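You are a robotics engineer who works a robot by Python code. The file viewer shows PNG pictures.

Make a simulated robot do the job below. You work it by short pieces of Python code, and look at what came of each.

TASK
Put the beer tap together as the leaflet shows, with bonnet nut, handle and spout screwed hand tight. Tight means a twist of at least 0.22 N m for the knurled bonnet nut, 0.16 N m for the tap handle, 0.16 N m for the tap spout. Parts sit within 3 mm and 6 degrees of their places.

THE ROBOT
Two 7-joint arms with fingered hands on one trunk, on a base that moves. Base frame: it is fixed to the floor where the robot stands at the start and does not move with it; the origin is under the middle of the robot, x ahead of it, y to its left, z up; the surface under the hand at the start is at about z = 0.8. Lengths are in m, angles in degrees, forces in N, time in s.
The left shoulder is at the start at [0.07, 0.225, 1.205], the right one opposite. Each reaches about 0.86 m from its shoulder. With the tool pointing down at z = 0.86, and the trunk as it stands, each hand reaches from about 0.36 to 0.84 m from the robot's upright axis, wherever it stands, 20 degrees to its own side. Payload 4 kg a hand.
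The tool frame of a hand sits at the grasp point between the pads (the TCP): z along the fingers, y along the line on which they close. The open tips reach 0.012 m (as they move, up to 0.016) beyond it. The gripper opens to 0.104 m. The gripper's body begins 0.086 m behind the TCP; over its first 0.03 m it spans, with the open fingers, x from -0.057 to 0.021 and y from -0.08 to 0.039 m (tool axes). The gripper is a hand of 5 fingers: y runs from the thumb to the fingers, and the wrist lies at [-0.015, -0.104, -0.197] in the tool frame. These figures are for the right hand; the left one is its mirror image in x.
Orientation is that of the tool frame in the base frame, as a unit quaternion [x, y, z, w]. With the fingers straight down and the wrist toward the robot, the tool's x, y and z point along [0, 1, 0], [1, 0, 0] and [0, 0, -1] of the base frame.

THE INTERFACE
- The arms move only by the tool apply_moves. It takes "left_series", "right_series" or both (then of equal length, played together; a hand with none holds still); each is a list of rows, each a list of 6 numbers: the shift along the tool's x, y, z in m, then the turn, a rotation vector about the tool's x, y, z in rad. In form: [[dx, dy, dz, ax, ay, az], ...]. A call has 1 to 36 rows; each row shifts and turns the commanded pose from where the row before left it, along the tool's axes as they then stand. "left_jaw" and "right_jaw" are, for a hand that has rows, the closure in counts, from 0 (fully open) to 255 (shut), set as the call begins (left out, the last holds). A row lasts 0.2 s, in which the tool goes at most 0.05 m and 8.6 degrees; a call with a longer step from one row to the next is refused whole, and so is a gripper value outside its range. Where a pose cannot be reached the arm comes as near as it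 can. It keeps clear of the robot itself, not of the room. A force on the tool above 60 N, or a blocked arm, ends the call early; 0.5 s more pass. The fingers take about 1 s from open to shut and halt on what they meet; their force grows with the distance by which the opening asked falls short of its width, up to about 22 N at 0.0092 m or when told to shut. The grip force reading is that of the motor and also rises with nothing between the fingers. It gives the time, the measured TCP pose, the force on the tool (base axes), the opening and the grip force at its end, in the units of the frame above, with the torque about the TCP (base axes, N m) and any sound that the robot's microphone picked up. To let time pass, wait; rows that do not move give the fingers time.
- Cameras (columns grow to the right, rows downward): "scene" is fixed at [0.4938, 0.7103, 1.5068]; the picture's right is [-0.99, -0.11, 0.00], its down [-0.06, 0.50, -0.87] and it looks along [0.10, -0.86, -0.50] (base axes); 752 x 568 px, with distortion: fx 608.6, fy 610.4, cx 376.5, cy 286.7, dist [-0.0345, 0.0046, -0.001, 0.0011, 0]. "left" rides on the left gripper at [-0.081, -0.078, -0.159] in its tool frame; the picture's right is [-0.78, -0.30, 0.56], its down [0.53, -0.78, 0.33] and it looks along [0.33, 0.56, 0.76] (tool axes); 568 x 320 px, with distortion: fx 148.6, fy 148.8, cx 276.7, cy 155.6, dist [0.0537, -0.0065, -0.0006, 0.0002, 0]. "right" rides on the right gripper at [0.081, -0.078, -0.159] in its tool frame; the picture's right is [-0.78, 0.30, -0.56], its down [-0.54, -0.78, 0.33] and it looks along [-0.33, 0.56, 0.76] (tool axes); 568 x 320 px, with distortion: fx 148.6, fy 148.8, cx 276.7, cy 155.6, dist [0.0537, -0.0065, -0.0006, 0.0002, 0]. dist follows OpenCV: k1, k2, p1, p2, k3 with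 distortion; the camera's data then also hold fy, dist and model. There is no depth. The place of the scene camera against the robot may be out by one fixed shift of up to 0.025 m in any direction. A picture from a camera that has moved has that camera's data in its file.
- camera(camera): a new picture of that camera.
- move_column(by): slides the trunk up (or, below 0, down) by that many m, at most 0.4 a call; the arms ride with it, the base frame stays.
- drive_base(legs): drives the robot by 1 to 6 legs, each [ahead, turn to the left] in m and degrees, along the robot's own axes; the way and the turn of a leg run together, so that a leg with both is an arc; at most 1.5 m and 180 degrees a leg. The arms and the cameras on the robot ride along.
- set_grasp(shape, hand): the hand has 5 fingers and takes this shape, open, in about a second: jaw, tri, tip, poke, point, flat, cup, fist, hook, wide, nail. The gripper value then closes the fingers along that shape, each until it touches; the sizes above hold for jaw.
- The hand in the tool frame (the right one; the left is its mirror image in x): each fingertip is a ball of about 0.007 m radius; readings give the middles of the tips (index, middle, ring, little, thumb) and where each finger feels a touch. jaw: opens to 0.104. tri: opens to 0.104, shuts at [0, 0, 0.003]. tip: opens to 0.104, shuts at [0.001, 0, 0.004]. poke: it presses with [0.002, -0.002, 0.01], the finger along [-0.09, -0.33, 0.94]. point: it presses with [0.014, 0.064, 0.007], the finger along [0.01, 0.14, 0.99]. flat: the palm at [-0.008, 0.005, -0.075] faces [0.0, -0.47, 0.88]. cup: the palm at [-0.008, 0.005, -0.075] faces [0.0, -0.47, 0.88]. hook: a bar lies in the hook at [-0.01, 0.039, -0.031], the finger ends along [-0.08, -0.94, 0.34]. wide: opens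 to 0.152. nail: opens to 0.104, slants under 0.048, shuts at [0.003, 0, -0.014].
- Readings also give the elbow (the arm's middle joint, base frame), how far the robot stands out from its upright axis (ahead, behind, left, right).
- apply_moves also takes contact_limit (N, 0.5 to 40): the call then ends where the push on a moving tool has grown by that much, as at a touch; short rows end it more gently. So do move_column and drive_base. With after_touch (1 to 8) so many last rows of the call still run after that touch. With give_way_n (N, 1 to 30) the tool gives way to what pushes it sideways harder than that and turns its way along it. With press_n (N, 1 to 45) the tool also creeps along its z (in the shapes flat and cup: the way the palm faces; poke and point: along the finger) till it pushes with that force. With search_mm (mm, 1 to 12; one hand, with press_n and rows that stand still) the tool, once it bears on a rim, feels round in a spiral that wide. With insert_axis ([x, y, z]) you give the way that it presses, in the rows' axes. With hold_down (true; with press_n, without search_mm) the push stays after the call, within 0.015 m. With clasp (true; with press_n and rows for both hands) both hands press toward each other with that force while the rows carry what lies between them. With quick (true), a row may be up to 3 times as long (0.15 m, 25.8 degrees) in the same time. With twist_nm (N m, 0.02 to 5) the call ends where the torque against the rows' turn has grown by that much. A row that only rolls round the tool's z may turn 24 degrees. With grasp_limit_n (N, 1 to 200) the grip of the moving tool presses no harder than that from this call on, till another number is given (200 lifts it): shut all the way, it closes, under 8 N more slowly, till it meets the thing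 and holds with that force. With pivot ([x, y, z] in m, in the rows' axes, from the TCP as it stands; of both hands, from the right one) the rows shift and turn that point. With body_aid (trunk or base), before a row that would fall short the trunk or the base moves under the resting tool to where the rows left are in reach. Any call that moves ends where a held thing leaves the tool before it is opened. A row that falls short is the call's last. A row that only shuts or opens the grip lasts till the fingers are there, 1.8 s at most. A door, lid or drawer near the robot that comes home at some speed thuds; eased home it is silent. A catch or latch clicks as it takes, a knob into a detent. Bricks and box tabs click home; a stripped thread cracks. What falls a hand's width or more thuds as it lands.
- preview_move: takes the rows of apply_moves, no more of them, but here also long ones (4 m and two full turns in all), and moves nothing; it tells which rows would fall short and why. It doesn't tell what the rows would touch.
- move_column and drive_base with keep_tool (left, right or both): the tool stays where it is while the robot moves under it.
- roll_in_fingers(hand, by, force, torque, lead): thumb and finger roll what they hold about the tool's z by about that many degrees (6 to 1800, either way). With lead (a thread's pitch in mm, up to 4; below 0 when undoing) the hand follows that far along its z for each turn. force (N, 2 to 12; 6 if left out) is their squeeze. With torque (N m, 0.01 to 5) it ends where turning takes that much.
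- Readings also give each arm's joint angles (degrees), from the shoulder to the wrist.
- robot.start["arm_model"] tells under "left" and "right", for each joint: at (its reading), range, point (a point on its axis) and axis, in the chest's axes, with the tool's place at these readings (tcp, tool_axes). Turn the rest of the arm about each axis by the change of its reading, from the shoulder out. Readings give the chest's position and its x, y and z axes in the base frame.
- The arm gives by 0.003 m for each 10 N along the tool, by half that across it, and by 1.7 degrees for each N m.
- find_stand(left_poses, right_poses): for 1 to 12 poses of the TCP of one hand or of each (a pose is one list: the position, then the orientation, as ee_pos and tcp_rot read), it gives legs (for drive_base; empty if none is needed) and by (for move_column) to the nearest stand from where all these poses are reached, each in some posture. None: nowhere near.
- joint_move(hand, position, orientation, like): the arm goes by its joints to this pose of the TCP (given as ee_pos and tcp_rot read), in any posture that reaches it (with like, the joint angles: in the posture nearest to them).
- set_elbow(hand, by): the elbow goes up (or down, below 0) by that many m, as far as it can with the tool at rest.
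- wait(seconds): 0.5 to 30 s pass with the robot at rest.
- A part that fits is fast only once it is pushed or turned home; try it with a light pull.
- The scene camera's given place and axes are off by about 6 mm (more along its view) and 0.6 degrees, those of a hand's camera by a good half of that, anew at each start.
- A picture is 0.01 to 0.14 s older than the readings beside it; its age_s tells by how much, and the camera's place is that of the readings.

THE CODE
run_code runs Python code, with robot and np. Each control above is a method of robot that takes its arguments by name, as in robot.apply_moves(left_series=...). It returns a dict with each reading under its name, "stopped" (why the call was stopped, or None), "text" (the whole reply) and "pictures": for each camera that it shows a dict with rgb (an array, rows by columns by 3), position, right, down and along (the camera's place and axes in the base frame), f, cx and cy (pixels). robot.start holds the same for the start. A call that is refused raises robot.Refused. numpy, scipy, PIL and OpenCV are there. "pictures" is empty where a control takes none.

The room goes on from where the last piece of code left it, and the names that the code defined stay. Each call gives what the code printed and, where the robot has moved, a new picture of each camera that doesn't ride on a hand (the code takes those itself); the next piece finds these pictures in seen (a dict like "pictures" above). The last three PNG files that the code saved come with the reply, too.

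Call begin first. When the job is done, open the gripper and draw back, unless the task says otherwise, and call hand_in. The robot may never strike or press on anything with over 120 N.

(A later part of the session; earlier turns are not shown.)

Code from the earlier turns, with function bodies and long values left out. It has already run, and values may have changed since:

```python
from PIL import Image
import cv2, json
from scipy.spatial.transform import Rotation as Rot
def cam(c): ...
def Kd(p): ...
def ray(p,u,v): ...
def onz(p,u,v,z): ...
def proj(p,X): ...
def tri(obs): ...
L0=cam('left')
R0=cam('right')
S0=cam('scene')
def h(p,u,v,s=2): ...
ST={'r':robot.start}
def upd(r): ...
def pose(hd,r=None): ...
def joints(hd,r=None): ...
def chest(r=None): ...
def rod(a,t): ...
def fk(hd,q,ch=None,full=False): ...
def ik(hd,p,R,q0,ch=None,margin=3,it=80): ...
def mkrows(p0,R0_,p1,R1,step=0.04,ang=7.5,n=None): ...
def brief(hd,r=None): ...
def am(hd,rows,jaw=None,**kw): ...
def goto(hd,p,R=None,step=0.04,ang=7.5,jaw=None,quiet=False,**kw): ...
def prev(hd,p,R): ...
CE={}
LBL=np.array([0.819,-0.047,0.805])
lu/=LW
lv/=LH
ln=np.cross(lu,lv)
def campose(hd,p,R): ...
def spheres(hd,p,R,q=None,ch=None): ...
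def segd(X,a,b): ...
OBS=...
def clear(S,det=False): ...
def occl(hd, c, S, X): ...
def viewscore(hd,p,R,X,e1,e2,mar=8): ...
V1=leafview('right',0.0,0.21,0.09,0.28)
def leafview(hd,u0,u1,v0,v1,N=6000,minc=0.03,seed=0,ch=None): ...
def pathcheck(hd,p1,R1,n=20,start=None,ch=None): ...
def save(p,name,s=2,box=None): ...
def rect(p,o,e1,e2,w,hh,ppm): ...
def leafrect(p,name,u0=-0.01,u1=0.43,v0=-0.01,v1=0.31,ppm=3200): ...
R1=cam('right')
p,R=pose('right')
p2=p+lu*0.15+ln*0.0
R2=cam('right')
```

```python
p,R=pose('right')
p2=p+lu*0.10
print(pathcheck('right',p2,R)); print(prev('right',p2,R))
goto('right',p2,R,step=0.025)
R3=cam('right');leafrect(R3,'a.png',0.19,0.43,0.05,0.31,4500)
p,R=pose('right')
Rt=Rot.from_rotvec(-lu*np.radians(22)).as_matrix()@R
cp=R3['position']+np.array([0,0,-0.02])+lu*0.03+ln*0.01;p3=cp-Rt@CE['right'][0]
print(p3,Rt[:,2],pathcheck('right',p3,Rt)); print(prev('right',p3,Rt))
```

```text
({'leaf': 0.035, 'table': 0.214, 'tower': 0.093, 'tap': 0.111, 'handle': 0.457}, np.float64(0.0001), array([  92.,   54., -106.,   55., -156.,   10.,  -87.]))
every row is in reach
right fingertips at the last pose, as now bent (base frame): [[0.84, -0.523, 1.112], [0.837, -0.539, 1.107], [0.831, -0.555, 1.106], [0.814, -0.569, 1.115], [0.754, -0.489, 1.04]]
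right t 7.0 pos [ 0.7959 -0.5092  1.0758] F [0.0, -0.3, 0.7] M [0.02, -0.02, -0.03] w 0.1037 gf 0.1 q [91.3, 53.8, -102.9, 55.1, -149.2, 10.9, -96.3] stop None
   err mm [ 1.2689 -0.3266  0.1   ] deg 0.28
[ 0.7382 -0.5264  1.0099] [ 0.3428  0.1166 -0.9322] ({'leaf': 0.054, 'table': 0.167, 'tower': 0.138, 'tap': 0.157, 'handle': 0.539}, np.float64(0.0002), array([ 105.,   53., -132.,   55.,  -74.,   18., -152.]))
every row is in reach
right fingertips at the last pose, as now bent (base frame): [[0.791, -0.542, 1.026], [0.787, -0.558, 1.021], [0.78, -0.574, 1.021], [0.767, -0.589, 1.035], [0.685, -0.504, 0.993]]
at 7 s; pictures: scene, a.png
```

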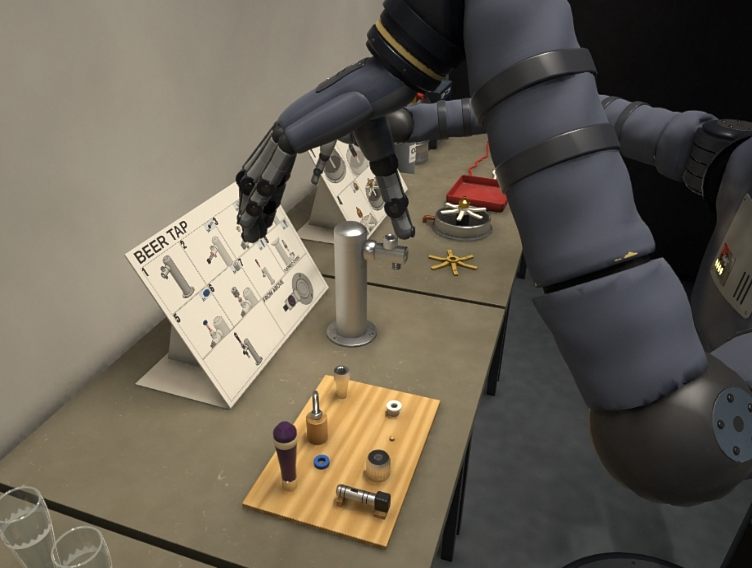

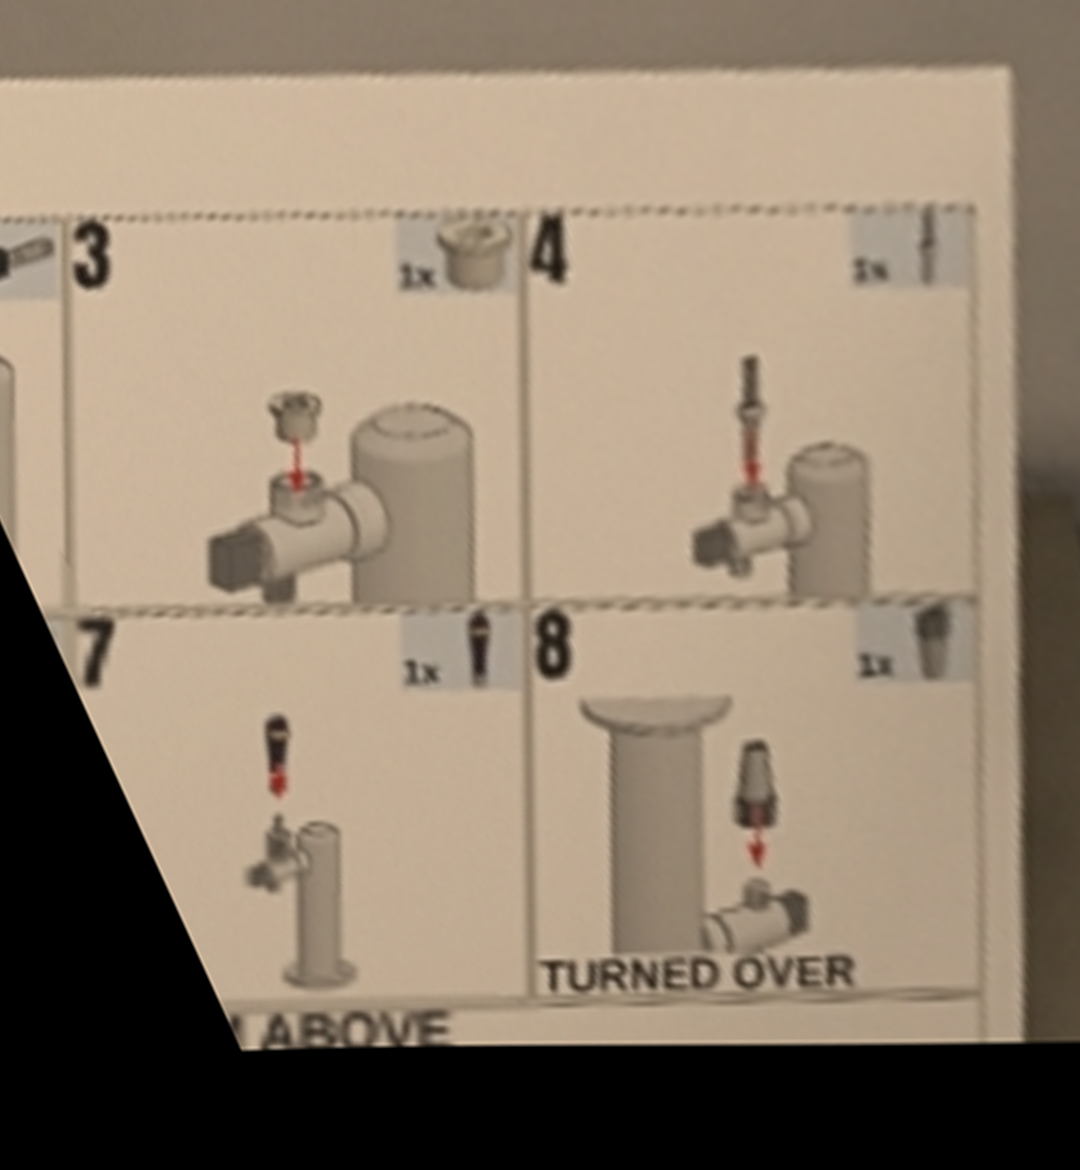

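```python
print(onz(R0,620/2,452/2,0.805),onz(R0,710/2,533/2,0.805),onz(S0,598/2,465/2,0.80),onz(R2,637/2,527/2,0.80))
p3=p3+np.array([-0.01,0.02,0.01])
print(pathcheck('right',p3,Rt))
goto('right',p3,Rt,step=0.02,ang=4)
R4=cam('right');save(R4,'a.png');leafrect(R4,'b.png',0.0,0.43,-0.02,0.2,3400)
```

```text
[ 0.6618 -0.7183  0.805 ] [ 0.5894 -1.0822  0.805 ] [ 0.8744 -0.773   0.8   ] [ 0.8629 -0.7071  0.8   ]
({'leaf': 0.054, 'table': 0.177, 'tower': 0.138, 'tap': 0.157, 'handle': 0.539}, np.float64(0.0001), array([ 111.,   54., -137.,   63.,  -88.,   18., -136.]))
right t 8.7 pos [ 0.7254 -0.5066  1.0195] F [0.7, 1.0, 0.2] M [-0.03, -0.02, -0.03] w 0.1037 gf 0.1 q [105.3, 56.9, -124.4, 62.9, -94.3, 22.3, -137.0] stop None
   err mm [-2.8336 -0.1989 -0.3799] deg 0.31
at 9 s; pictures: scene, a.png, b.png
```

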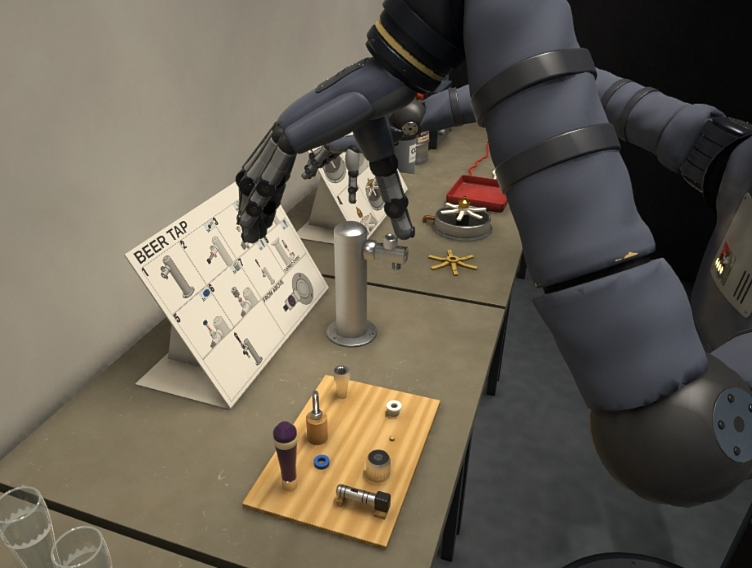

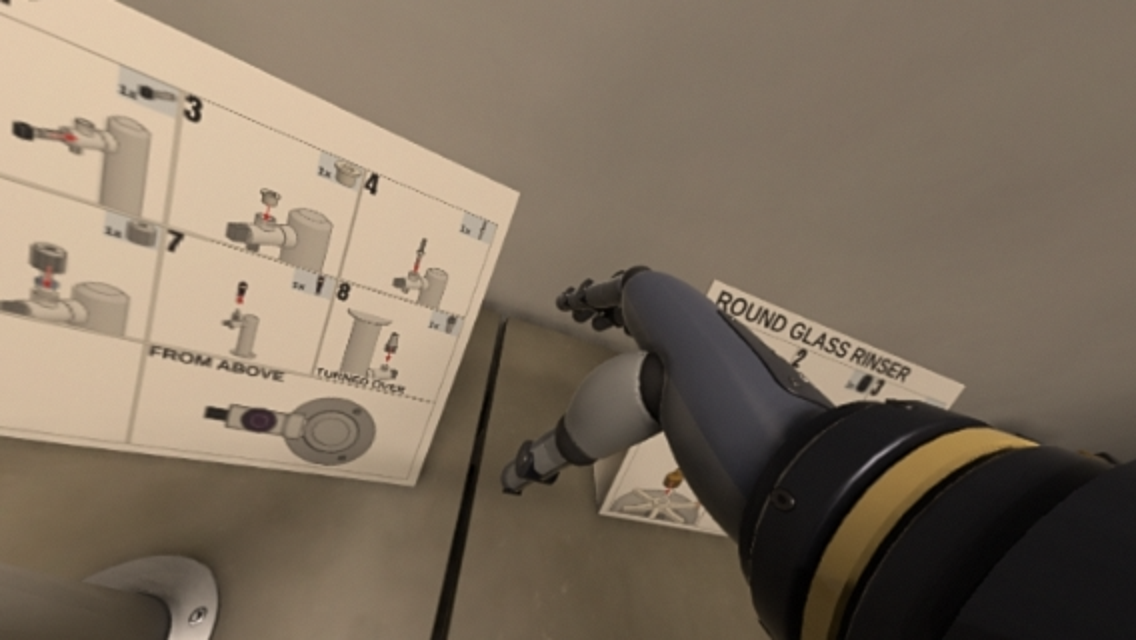

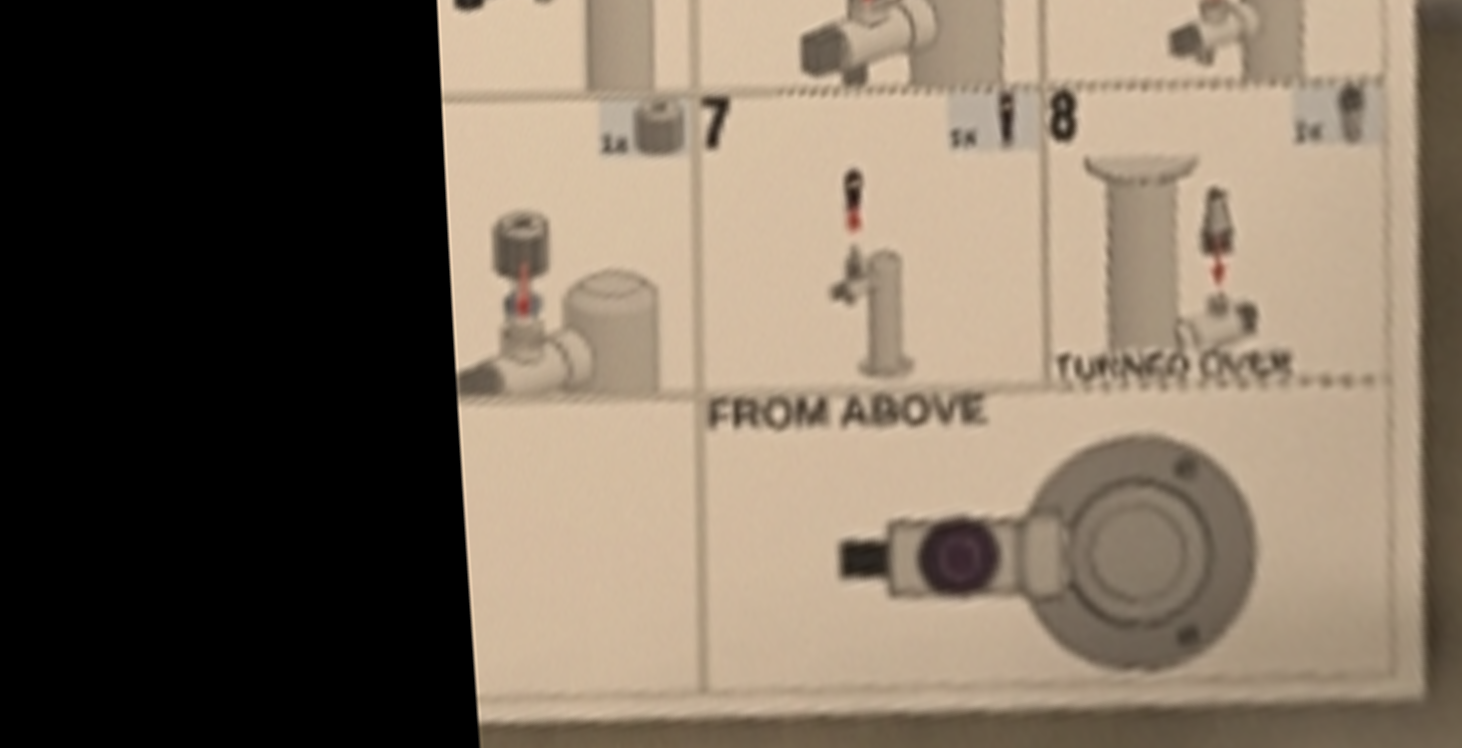

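```python
LOG={}
def snap(c,name):
    r=robot.camera(camera=c);p=r['pictures'][c];p['rd']={k:v for k,v in ST['r'].items() if k not in('pictures','text')};p['cam']=c;LOG[name]=p;return p
for n,p in dict(L0=L0,R0=R0,S0=S0,R1=R1,R2=R2,R3=R3,R4=R4).items():
    p['cam']={'L':'left','R':'right','S':'scene'}[n[0]];LOG[n]=p
Rn=np.array([[0,1,0],[1,0,0],[0,0,-1.]])
def ori(yaw,pitch,roll=0):
    # yaw about base z, pitch: 0 fingers down .. 90 fingers level ahead, roll about tool z
    return Rot.from_euler('ZY',[yaw,-pitch],degrees=True).as_matrix()@Rn@Rot.from_euler('z',roll,degrees=True).as_matrix()
def zoom(p,X,name=None,half=40,s=8,marks=None,grid=True):
    u=proj(p,X)[0] if len(X)==3 else np.array(X); x0=int(round(u[0]))-half;y0=int(round(u[1]))-half
    im=Image.fromarray(p['rgb']).crop((x0,y0,x0+2*half,y0+2*half)).resize((2*half*s,2*half*s),Image.BICUBIC)
    a=np.array(im)
    if grid:
        for x in range((x0//10+1)*10,x0+2*half,10):
            xx=int((x-x0+.5)*s);cv2.line(a,(xx,0),(xx,8),(0,255,255),1);cv2.putText(a,str(x),(xx-14,22),0,0.42,(0,255,255),1)
        for y in range((y0//10+1)*10,y0+2*half,10):
            yy=int((y-y0+.5)*s);cv2.line(a,(0,yy),(8,yy),(0,255,255),1);cv2.putText(a,str(y),(10,yy+4),0,0.42,(0,255,255),1)
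            for x in range((x0//10+1)*10,x0+2*half,10): cv2.circle(a,(int((x-x0+.5)*s),yy),1,(0,255,255),-1)
    if marks is not None:
        for M in marks:
            uu=(proj(p,M)-[x0,y0]+.5)*s
            for q in uu: cv2.circle(a,(int(q[0]),int(q[1])),1 if len(uu)>1 else 3,(0,255,0),-1)
    if name: Image.fromarray(a).save(name)
    return a
def tile(ims,name,cols=2):
    H=max(i.shape[0] for i in ims);W=max(i.shape[1] for i in ims);rows=-(-len(ims)//cols)
    A=np.zeros((rows*H,cols*W,3),np.uint8)
    for k,i in enumerate(ims): A[k//cols*H:k//cols*H+i.shape[0],k%cols*W:k%cols*W+i.shape[1]]=i
    Image.fromarray(A).save(name)
TAP=np.array([0.575,-0.27,1.0])
R=ori(0,15);p=np.array([0.56,-0.43,1.02])
print(pathcheck('right',p,R))
goto('right',p,R,step=0.03)
a=snap('right','R5');save(a,'a.png');zoom(a,TAP,'b.png',half=60)
```

```text
({'leaf': 0.072, 'table': 0.177, 'tower': 0.101, 'tap': 0.105, 'handle': 0.518}, np.float64(0.0002), array([ 122.,   84., -128.,  109., -121.,   38., -139.]))
right t 10.5 pos [ 0.561  -0.4297  1.023 ] F [0.9, -0.4, -0.3] M [-0.02, 0.03, -0.01] w 0.1037 gf 0.1 q [112.0, 84.3, -117.5, 109.1, -121.4, 39.2, -139.0] stop None
   err mm [1.  0.3 3. ] deg 0.52
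at 10 s; pictures: scene, a.png, b.png
```

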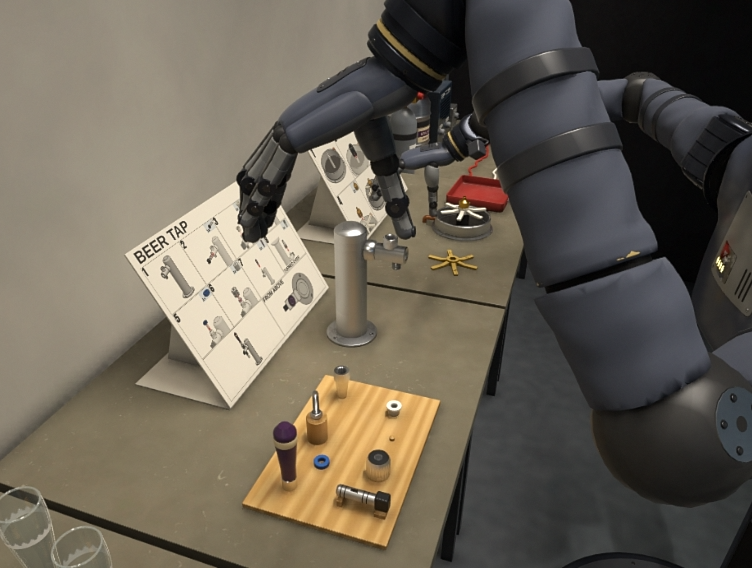

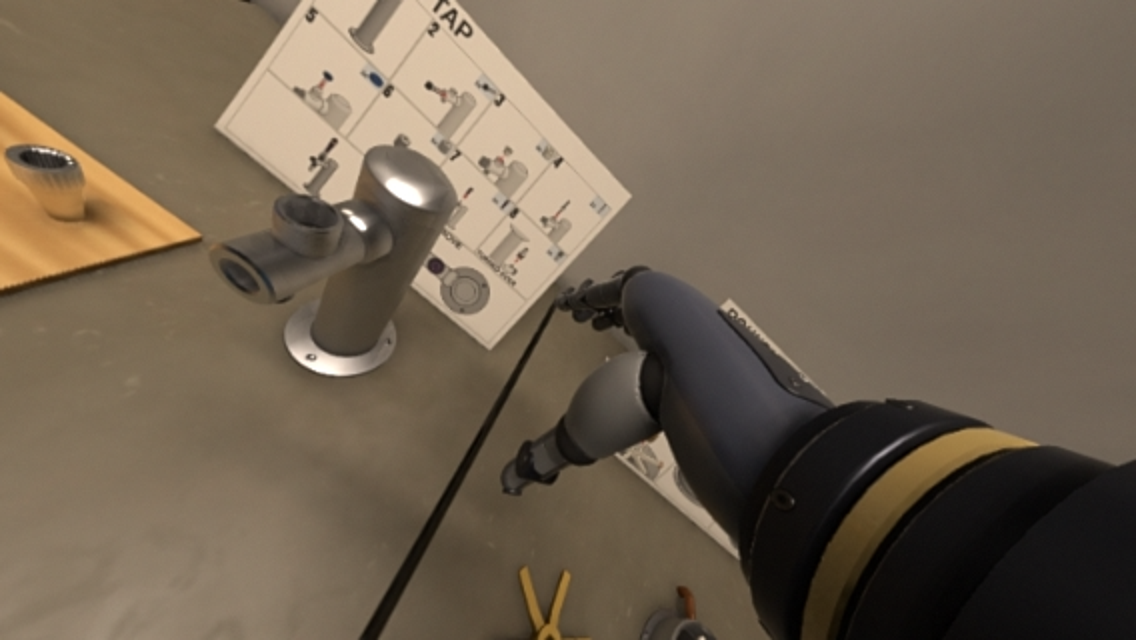

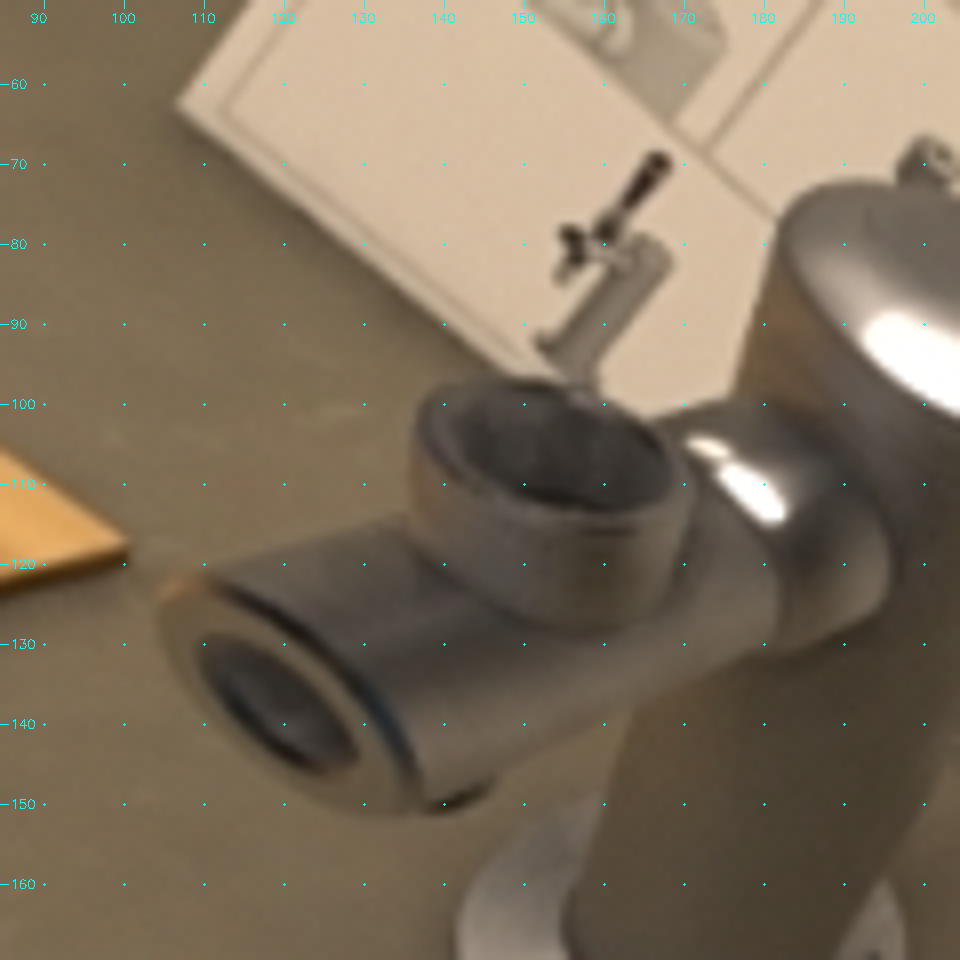

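```python
OBS['leaf2']=([0.81,-0.74,1.05],[0.66,-0.72,0.8],0.03)
def safe_goto(hd,p,R,minc=0.02,**kw):
    m,e,q=pathcheck(hd,p,R)
    t=prev(hd,p,R)
    if min(m.values())<minc or not t.startswith('every row is in reach'):
        print('NOT MOVED',m,e,q,t); return False
    goto(hd,p,R,**kw); return True
ims=[]
for n,p,R in [('R6',[0.52,-0.38,0.99],ori(30,20)),('R7',[0.55,-0.41,0.98],ori(5,55)),('R8',[0.64,-0.41,1.08],ori(-15,20)),('R9',[0.60,-0.33,1.13],ori(10,0))]:
    if safe_goto('right',p,R,step=0.035):
        a=snap('right',n);ims.append(a['rgb'])
tile([cv2.resize(i,None,fx=1.3,fy=1.3,interpolation=cv2.INTER_CUBIC) for i in ims],'a.png')
for n in ['R5','R6','R7','R8','R9']:
    if n in LOG:
        a=LOG[n];t,R=pose('right',a['rd']);f,Rf=fk('right',joints('right',a['rd']),chest(a['rd']))
        C=np.stack([a['right'],a['down'],a['along']],1)
        print(n,R.T@(a['position']-t),Rf.T@(a['position']-f),np.degrees(Rot.from_matrix(R.T@C@CE['right'][1].T).as_rotvec()),a['rd']['chest position'],a['rd']['robot x, y, heading'])
```

```text
right t 11.8 pos [ 0.537  -0.3977  1.0025] F [0.3, 0.0, -0.5] M [0.0, -0.03, -0.04] w 0.1037 gf 0.1 q [109.2, 88.8, -118.5, 110.0, -99.0, 26.4, -172.2] stop None
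   err mm [ 17.  -17.7  12.5] deg 12.46
NOT MOVED {'leaf': 0.211, 'table': 0.106, 'tower': 0.067, 'tap': 0.062, 'handle': 0.473, 'leaf2': 0.3} 0.0782 [ 136.  117. -146.  118. -163.    2. -130.] right hand would fall short: row 3, 4, 5 (row 3: joint 3, 5 at its end (1 is at the shoulder); short by 0.006 m and 7.0 degrees; another posture of the arm reaches the last pose; with body_aid the robot looks for a place from which the rows are in reach)
right fingertips at the last pose, as now bent (base frame): [[0.584, -0.401, 1.026], [0.587, -0.418, 1.026], [0.585, -0.435, 1.029], [0.57, -0.452, 1.038], [0.517, -0.413, 0.931]]
right t 13.9 pos [ 0.6401 -0.4106  1.0804] F [-0.8, -0.1, -0.4] M [0.02, -0.01, 0.02] w 0.1037 gf 0.1 q [110.4, 68.8, -112.0, 101.5, -133.5, 51.4, -113.5] stop None
   err mm [ 0.1 -0.6  0.4] deg 0.58
right t 15.5 pos [ 0.5982 -0.3281  1.1297] F [-0.2, 0.3, 0.0] M [-0.02, -0.02, -0.01] w 0.1037 gf 0.1 q [120.3, 61.1, -109.7, 94.4, -90.2, 62.0, -155.6] stop None
   err mm [-1.8  1.9 -0.3] deg 0.42
R5 [ 0.0818 -0.0783 -0.1577] [ 0.0826 -0.0784 -0.1594] [ 0.0077  0.1687 -0.0772] [0.0003, -0.0004, 1.2067] [0.0016, -0.001, 0.1]
R6 [ 0.0812 -0.0792 -0.1581] [ 0.0825 -0.0785 -0.1576] [-0.0487  0.1378  0.0298] [0.0008, -0.0007, 1.2082] [0.0016, -0.001, 0.1]
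R8 [ 0.0807 -0.079  -0.1576] [ 0.0812 -0.0797 -0.1584] [-0.076   0.0123  0.0527] [0.0015, -0.001, 1.2098] [0.0016, -0.001, 0.1]
R9 [ 0.0797 -0.0788 -0.158 ] [ 0.0806 -0.0793 -0.1588] [ 0.0706 -0.0503  0.1261] [0.0008, -0.0003, 1.2055] [0.0016, -0.001, 0.1]
at 16 s; pictures: scene, a.png
```

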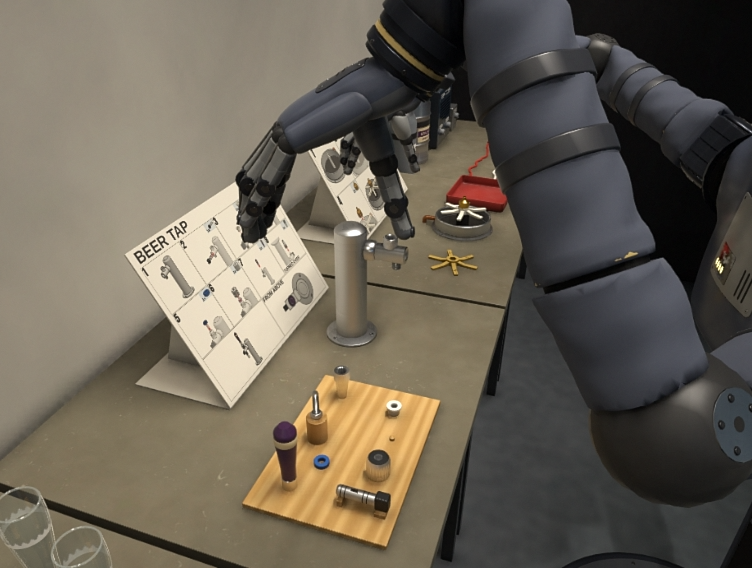

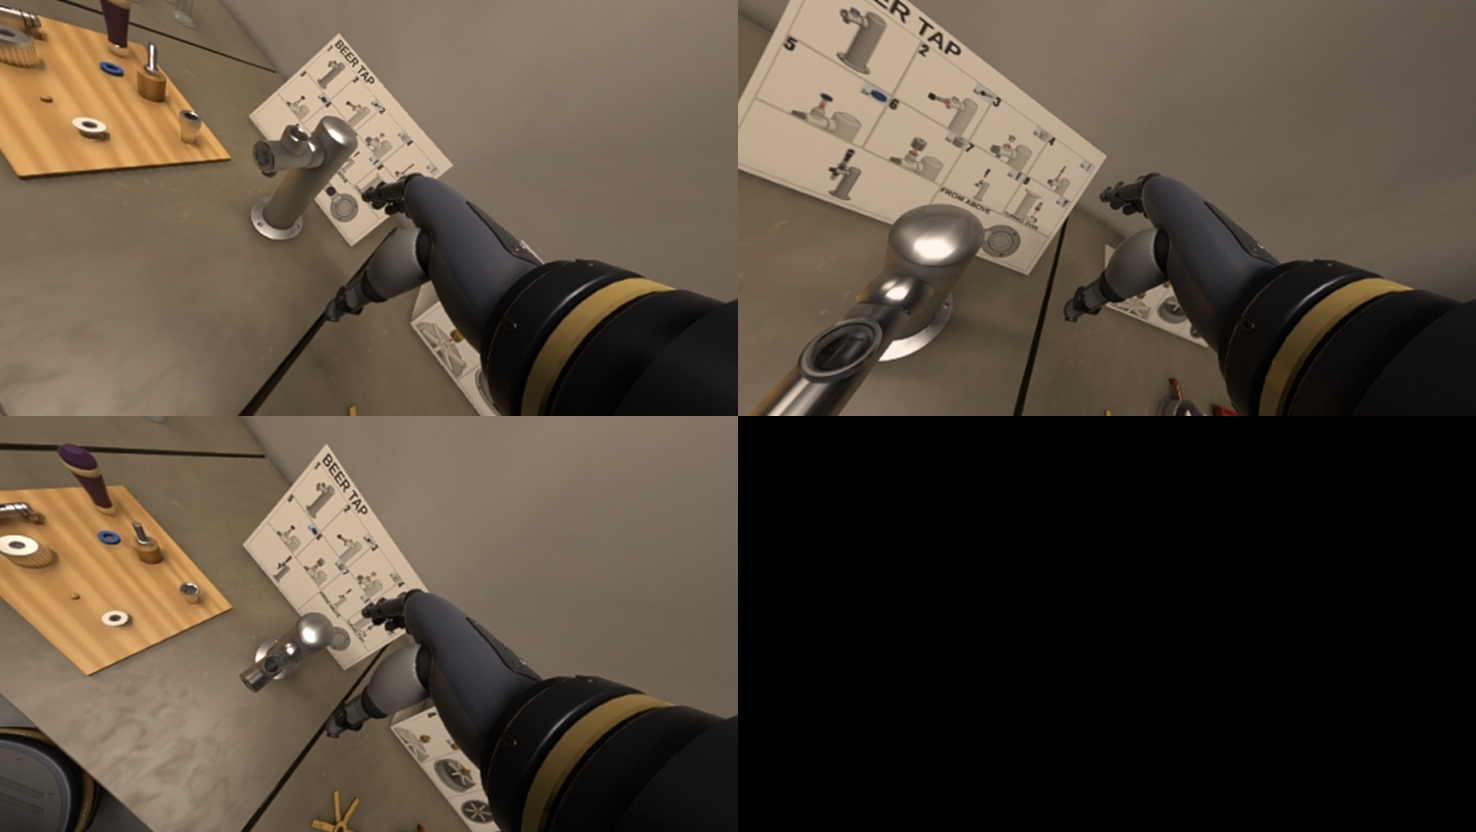

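```python
out=[]
a=snap('right','tmp');c0=a['position'].copy();e0,Re=pose('right');f0=fk('right',joints('right'))[0];acc=np.zeros(3)
for d in [[0,0,-0.01],[0.01,0,0],[0,-0.01,0],[0,0,-0.01],[-0.01,0,0],[0,0.01,0],[0,0,0],[0,0,0]]:
    r=am('right',[d+[0,0,0]]);acc+=Re@np.array(d)
    a=snap('right','tmp')
    print('cam',(a['position']-c0-acc)*1000,'ee',(pose('right')[0]-e0-acc)*1000,'fk',(fk('right',joints('right'))[0]-f0-acc)*1000,a['along'],r['clock'],list(r['pictures']))
print(r['text'])
```

```text
cam [0.4203 0.6308 1.0003] ee [ 0.3203 -1.9692  0.2003] fk [ 0.6533 -0.4444  0.0354] [ 0.6061 -0.2389 -0.7587] 16.8 []
cam [ 1.868  -0.0151  0.672 ] ee [ 0.068  -0.9151  0.072 ] fk [ 1.393  -1.8459  1.0533] [ 0.6062 -0.2412 -0.7578] 17.5 []
cam [0.6141 0.1328 0.4799] ee [-0.1859 -1.8672  0.7799] fk [ 0.4399 -1.7472  2.0588] [ 0.6068 -0.2382 -0.7582] 18.1 []
cam [0.8344 0.1635 1.8801] ee [ 0.4344 -2.2365  0.4801] fk [ 1.1398 -1.5563  1.6783] [ 0.6052 -0.2389 -0.7594] 18.7 []
cam [ 1.6867 -0.0906  0.2084] ee [ 0.8867 -1.6906  0.1084] fk [ 0.4585 -1.0276  0.8639] [ 0.6052 -0.2391 -0.7594] 19.5 []
cam [0.2406 0.6615 0.1005] ee [ 0.0406 -2.3385 -0.5995] fk [-0.5076 -1.9284 -0.4522] [ 0.6061 -0.2387 -0.7588] 20.3 []
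cam [0.5406 0.7615 0.0005] ee [ 0.4406 -2.1385 -0.6995] fk [-0.1833 -1.4574  0.2194] [ 0.6063 -0.2388 -0.7586] 20.8 []
cam [ 1.2406 -0.4385 -0.6995] ee [ 0.5406 -1.2385 -1.7995] fk [ 0.0051 -1.5516  0.0668] [ 0.6062 -0.2387 -0.7587] 21.1 []
clock: 21.1
left_ee_pos: [0.5814, 0.2461, 1.2813]
left_tcp_rot: [0.707, 0.707, 0.0, 0.0]
left_contact_force: [-0.4, 0.3, 0.7]
left_mean force: [0.0, 0.19, 0.2]
left_moment: [-0.03, 0.03, -0.01]
left_grip_width: 0.1034
left_grip_force: 0.1
left_shape: jaw
left_fingertips: [[-0.0071, 0.0583, 0.0032], [0.0113, 0.0586, 0.0034], [0.0282, 0.06, -0.0005], [0.0431, 0.057, -0.0194], [0.0, -0.0589, 0.002]]
left_joint angles: [92.8, 35.1, -40.2, 87.5, 58.5, -113.8, 33.4]
left_elbow: [0.3465, 0.4022, 1.2345]
right_ee_pos: [0.5987, -0.3292, 1.1479]
right_tcp_rot: [0.644, 0.765, -0.002, 0.002]
right_contact_force: [0.5, 0.9, 0.0]
right_mean force: [0.37, 0.3, -0.15]
right_moment: [-0.02, 0.0, -0.01]
right_grip_width: 0.1037
right_grip_force: 0.0
right_shape: jaw
right_fingertips: [[0.0066, 0.0578, 0.0036], [-0.0109, 0.0589, 0.0039], [-0.0278, 0.0591, -0.0004], [-0.0431, 0.0571, -0.0191], [0.0, -0.0599, 0.002]]
right_joint angles: [121.8, 60.4, -108.9, 92.9, -88.6, 64.0, -156.6]
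right_elbow: [0.2278, -0.5032, 1.2968]
right joints allow a turn about the tool's z of: [140.0, -10.0]
trunk travel left (down, up): [-0.703, 0.237]
robot x, y, heading: [0.0016, -0.001, 0.1]
stands out: [0.677, 0.27, 0.485, 0.575]
chest position: [0.0003, -0.0009, 1.207]
chest axes: [[1.0, 0.0, -0.0003], [0.0, 1.0, 0.0001], [0.0003, -0.0001, 1.0]]
at 21 s; pictures: scene
```

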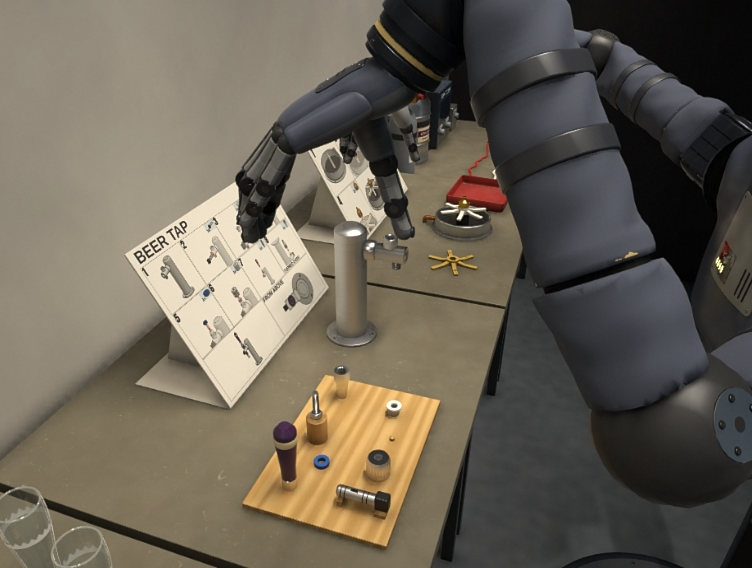

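```python
print(onz(R0,175/2,103/2,0.80),onz(R0,255/2,103/2,0.80),onz(L0,602/2,329/2,0.80),onz(L0,600/2,291/2,0.80))
OBS['glass1']=([0.74,0.40,0.8],[0.74,0.40,0.96],0.05);OBS['glass2']=([0.83,0.38,0.8],[0.83,0.38,0.96],0.05)
ims=[]
for n,p,R in [('L1',[0.62,0.24,1.02],ori(0,15)),('L2',[0.57,0.26,0.90],ori(0,30)),('L3',[0.50,0.22,0.88],ori(-15,40))]:
    if safe_goto('left',p,R,step=0.035):
        a=snap('left',n);save(a,n+'.png',2.4)
```

```text
[0.8231 0.3318 0.8   ] [0.9129 0.2899 0.8   ] [0.8404 0.3382 0.8   ] [0.9377 0.2991 0.8   ]
left t 23.2 pos [0.6201 0.2392 1.0202] F [-0.8, 0.2, -0.4] M [-0.05, 0.01, -0.01] w 0.1037 gf 0.1 q [56.9, 50.7, -51.8, 110.4, 34.7, -72.6, 50.5] stop None
   err mm [ 0.1 -0.8  0.2] deg 0.05
left t 24.5 pos [0.5685 0.2593 0.9001] F [0.7, -0.3, 1.1] M [0.03, 0.05, -0.02] w 0.1037 gf 0.1 q [28.1, 58.6, -52.7, 117.6, -7.1, -51.9, 76.0] stop None
   err mm [-1.5 -0.7  0.1] deg 0.11
NOT MOVED {'leaf': 0.367, 'table': 0.016, 'tower': 0.455, 'tap': 0.411, 'handle': 0.124, 'leaf2': 0.894, 'glass1': 0.106, 'glass2': 0.171} 0.0002 [  9.  63. -49. 123. -40. -36.  95.] every row is in reach
left fingertips at the last pose, as now bent (base frame): [[0.544, 0.202, 0.915], [0.549, 0.218, 0.915], [0.552, 0.235, 0.919], [0.542, 0.253, 0.931], [0.458, 0.232, 0.841]]
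at 24 s; pictures: scene, L1.png, L2.png
```

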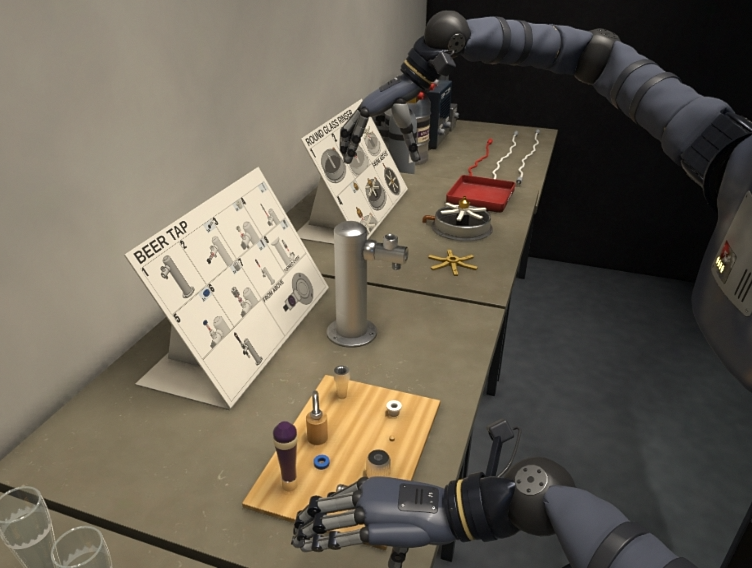

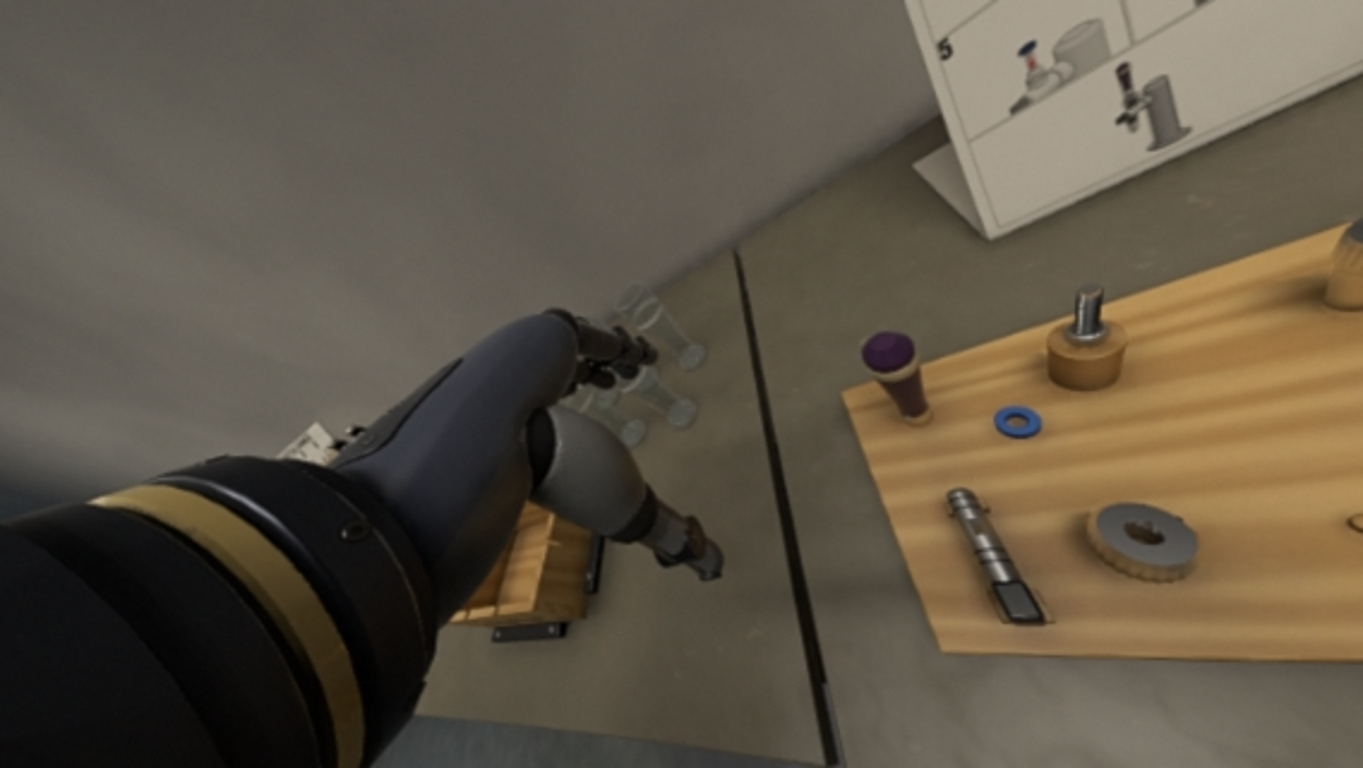

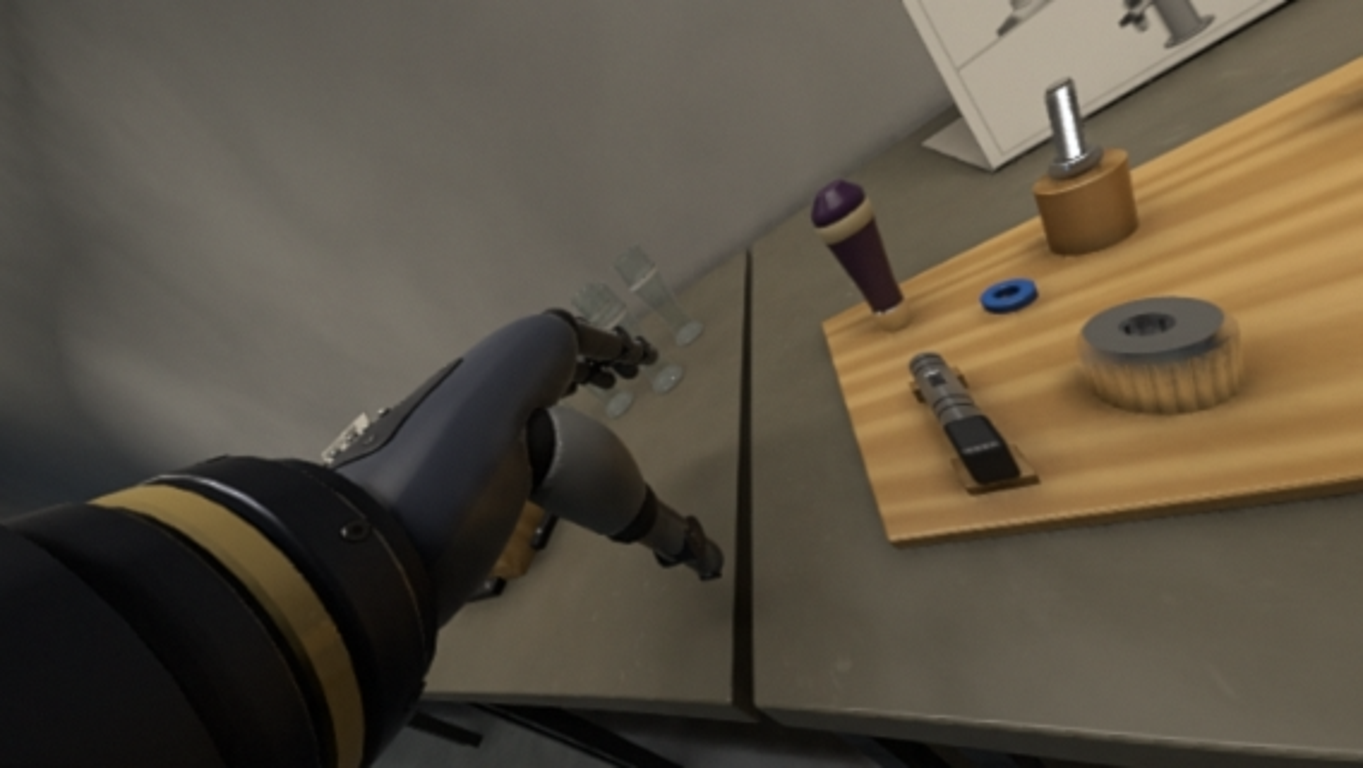

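```python
OBS['glass1']=([0.83,0.335,0.8],[0.83,0.335,0.96],0.045);OBS['glass2']=([0.92,0.29,0.8],[0.92,0.29,0.96],0.045)
safe_goto('right',[0.56,-0.47,1.10],ori(0,10))
safe_goto('left',[0.57,0.24,1.0],ori(0,20))
ims=[]
for n,p,R in [('L3',[0.60,0.10,1.0],ori(0,15)),('L4',[0.56,0.06,0.935],ori(0,25)),('L5',[0.62,-0.09,1.04],ori(-10,20)),('L6',[0.60,-0.12,0.99],ori(-15,50))]:
    if safe_goto('left',p,R,step=0.035):
        a=snap('left',n);ims.append(a['rgb'])
tile([cv2.resize(i,None,fx=1.35,fy=1.35,interpolation=cv2.INTER_CUBIC) for i in ims],'a.png')
```

```text
right t 25.9 pos [ 0.5616 -0.4708  1.1012] F [0.0, 0.1, -0.6] M [-0.03, -0.02, 0.0] w 0.1037 gf 0.1 q [118.1, 83.2, -108.6, 99.0, -99.2, 53.6, -160.9] stop None
   err mm [ 1.6 -0.8  1.2] deg 0.22
left t 27.0 pos [0.5682 0.2386 0.9993] F [1.0, -0.9, 0.2] M [0.0, 0.0, -0.02] w 0.1037 gf 0.1 q [47.7, 57.8, -51.1, 123.1, 25.4, -70.1, 59.3] stop None
   err mm [-1.8 -1.4 -0.7] deg 0.45
left t 28.5 pos [0.6008 0.102  0.9998] F [-1.3, -0.3, 0.4] M [0.02, -0.02, 0.02] w 0.1037 gf 0.0 q [57.5, 30.5, -58.4, 110.5, 20.0, -87.2, 59.9] stop None
   err mm [ 0.8  2.  -0.2] deg 0.65
left t 29.6 pos [0.5608 0.0589 0.9355] F [-0.4, 0.7, -0.4] M [0.01, 0.01, -0.01] w 0.1037 gf 0.1 q [46.5, 28.6, -68.2, 116.2, -4.5, -83.8, 71.8] stop None
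   err mm [ 0.8 -1.1  0.5] deg 0.83
left t 31.5 pos [ 0.6211 -0.0899  1.0403] F [0.6, -0.8, 0.4] M [-0.03, 0.0, -0.04] w 0.1037 gf 0.1 q [65.4, 3.7, -63.5, 91.2, 13.2, -84.8, 57.5] stop None
   err mm [1.1 0.1 0.3] deg 0.54
left t 32.9 pos [ 0.5985 -0.1206  0.9892] F [-0.5, 0.1, -0.4] M [0.02, 0.02, 0.0] w 0.1037 gf 0.1 q [51.2, 8.1, -78.4, 96.1, -31.5, -67.1, 80.5] stop None
   err mm [-1.5 -0.6 -0.8] deg 0.33
at 33 s; pictures: scene, a.png
```

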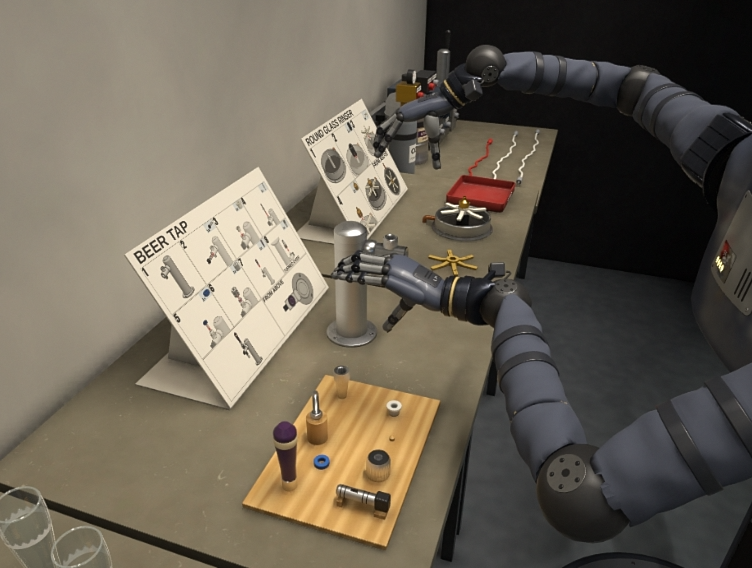

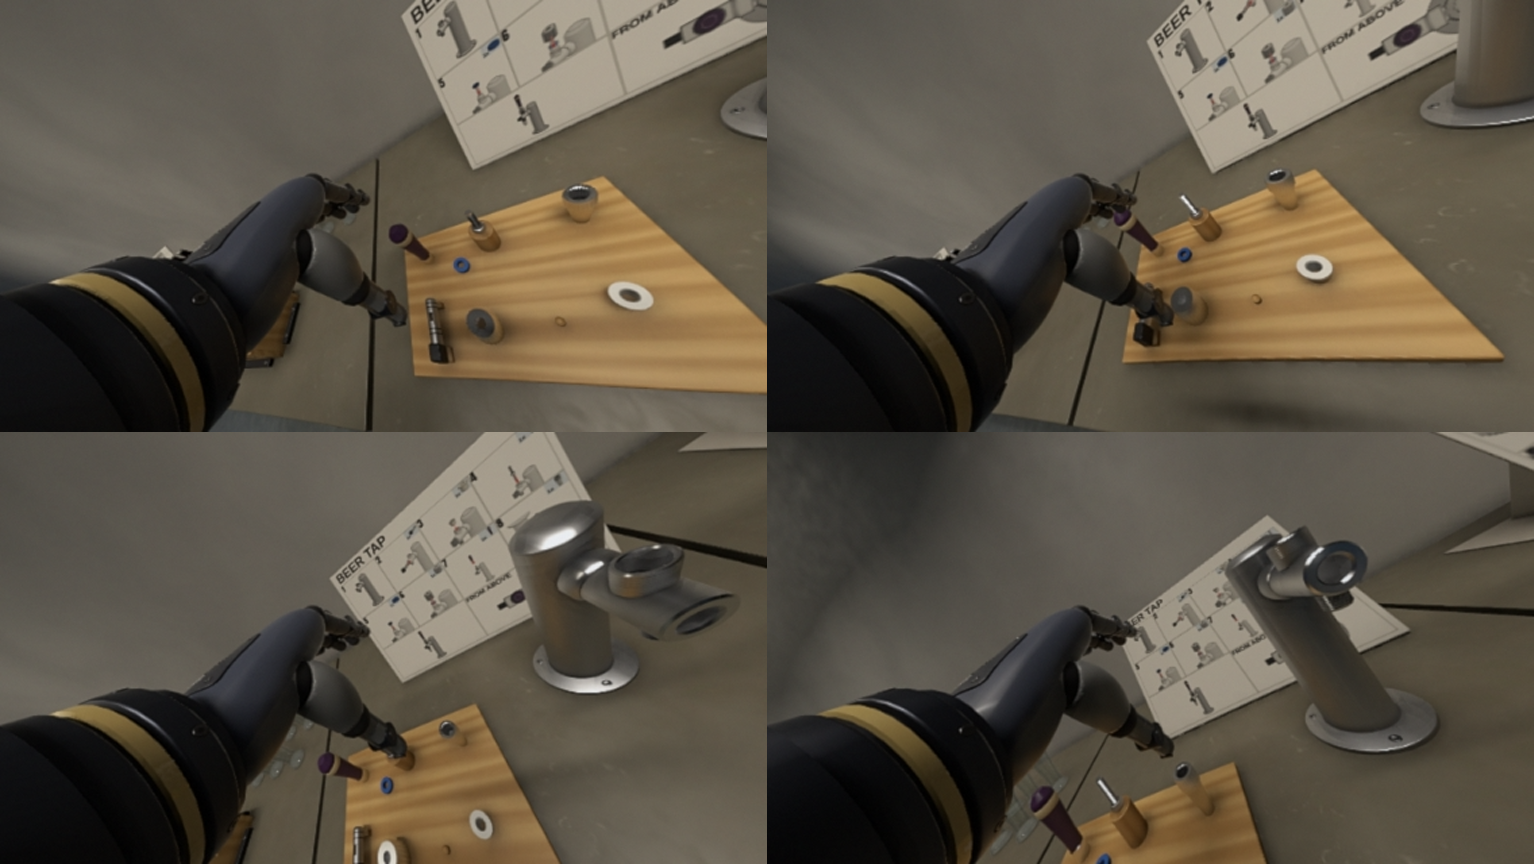

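```python
snap('scene','S1')
names=['L0','L1','L2','L3','L4','L5','L6','R0','R1','R2','R3','R4','R5','R6','R8','R9','S0','S1']
PPM=2000;U0,V1_=-0.03,0.34;Wd,Hd=0.48,0.37
org=LBL+U0*lu+V1_*lv
RI={n:rect(LOG[n],org,lu,-lv,Wd,Hd,PPM) for n in names}
def hp(im):
    g=cv2.cvtColor(im,cv2.COLOR_RGB2GRAY).astype(np.float32)
    return cv2.GaussianBlur(g,(0,0),2.0)
G={n:hp(RI[n]) for n in names}
tile([cv2.resize(RI[n],None,fx=0.33,fy=0.33,interpolation=cv2.INTER_AREA) for n in names],'a.png',5)
Image.fromarray(RI['R8']).save('b.png');Image.fromarray(RI['R5']).save('c.png')
```

```text
at 33 s; pictures: a.png, b.png, c.png
```

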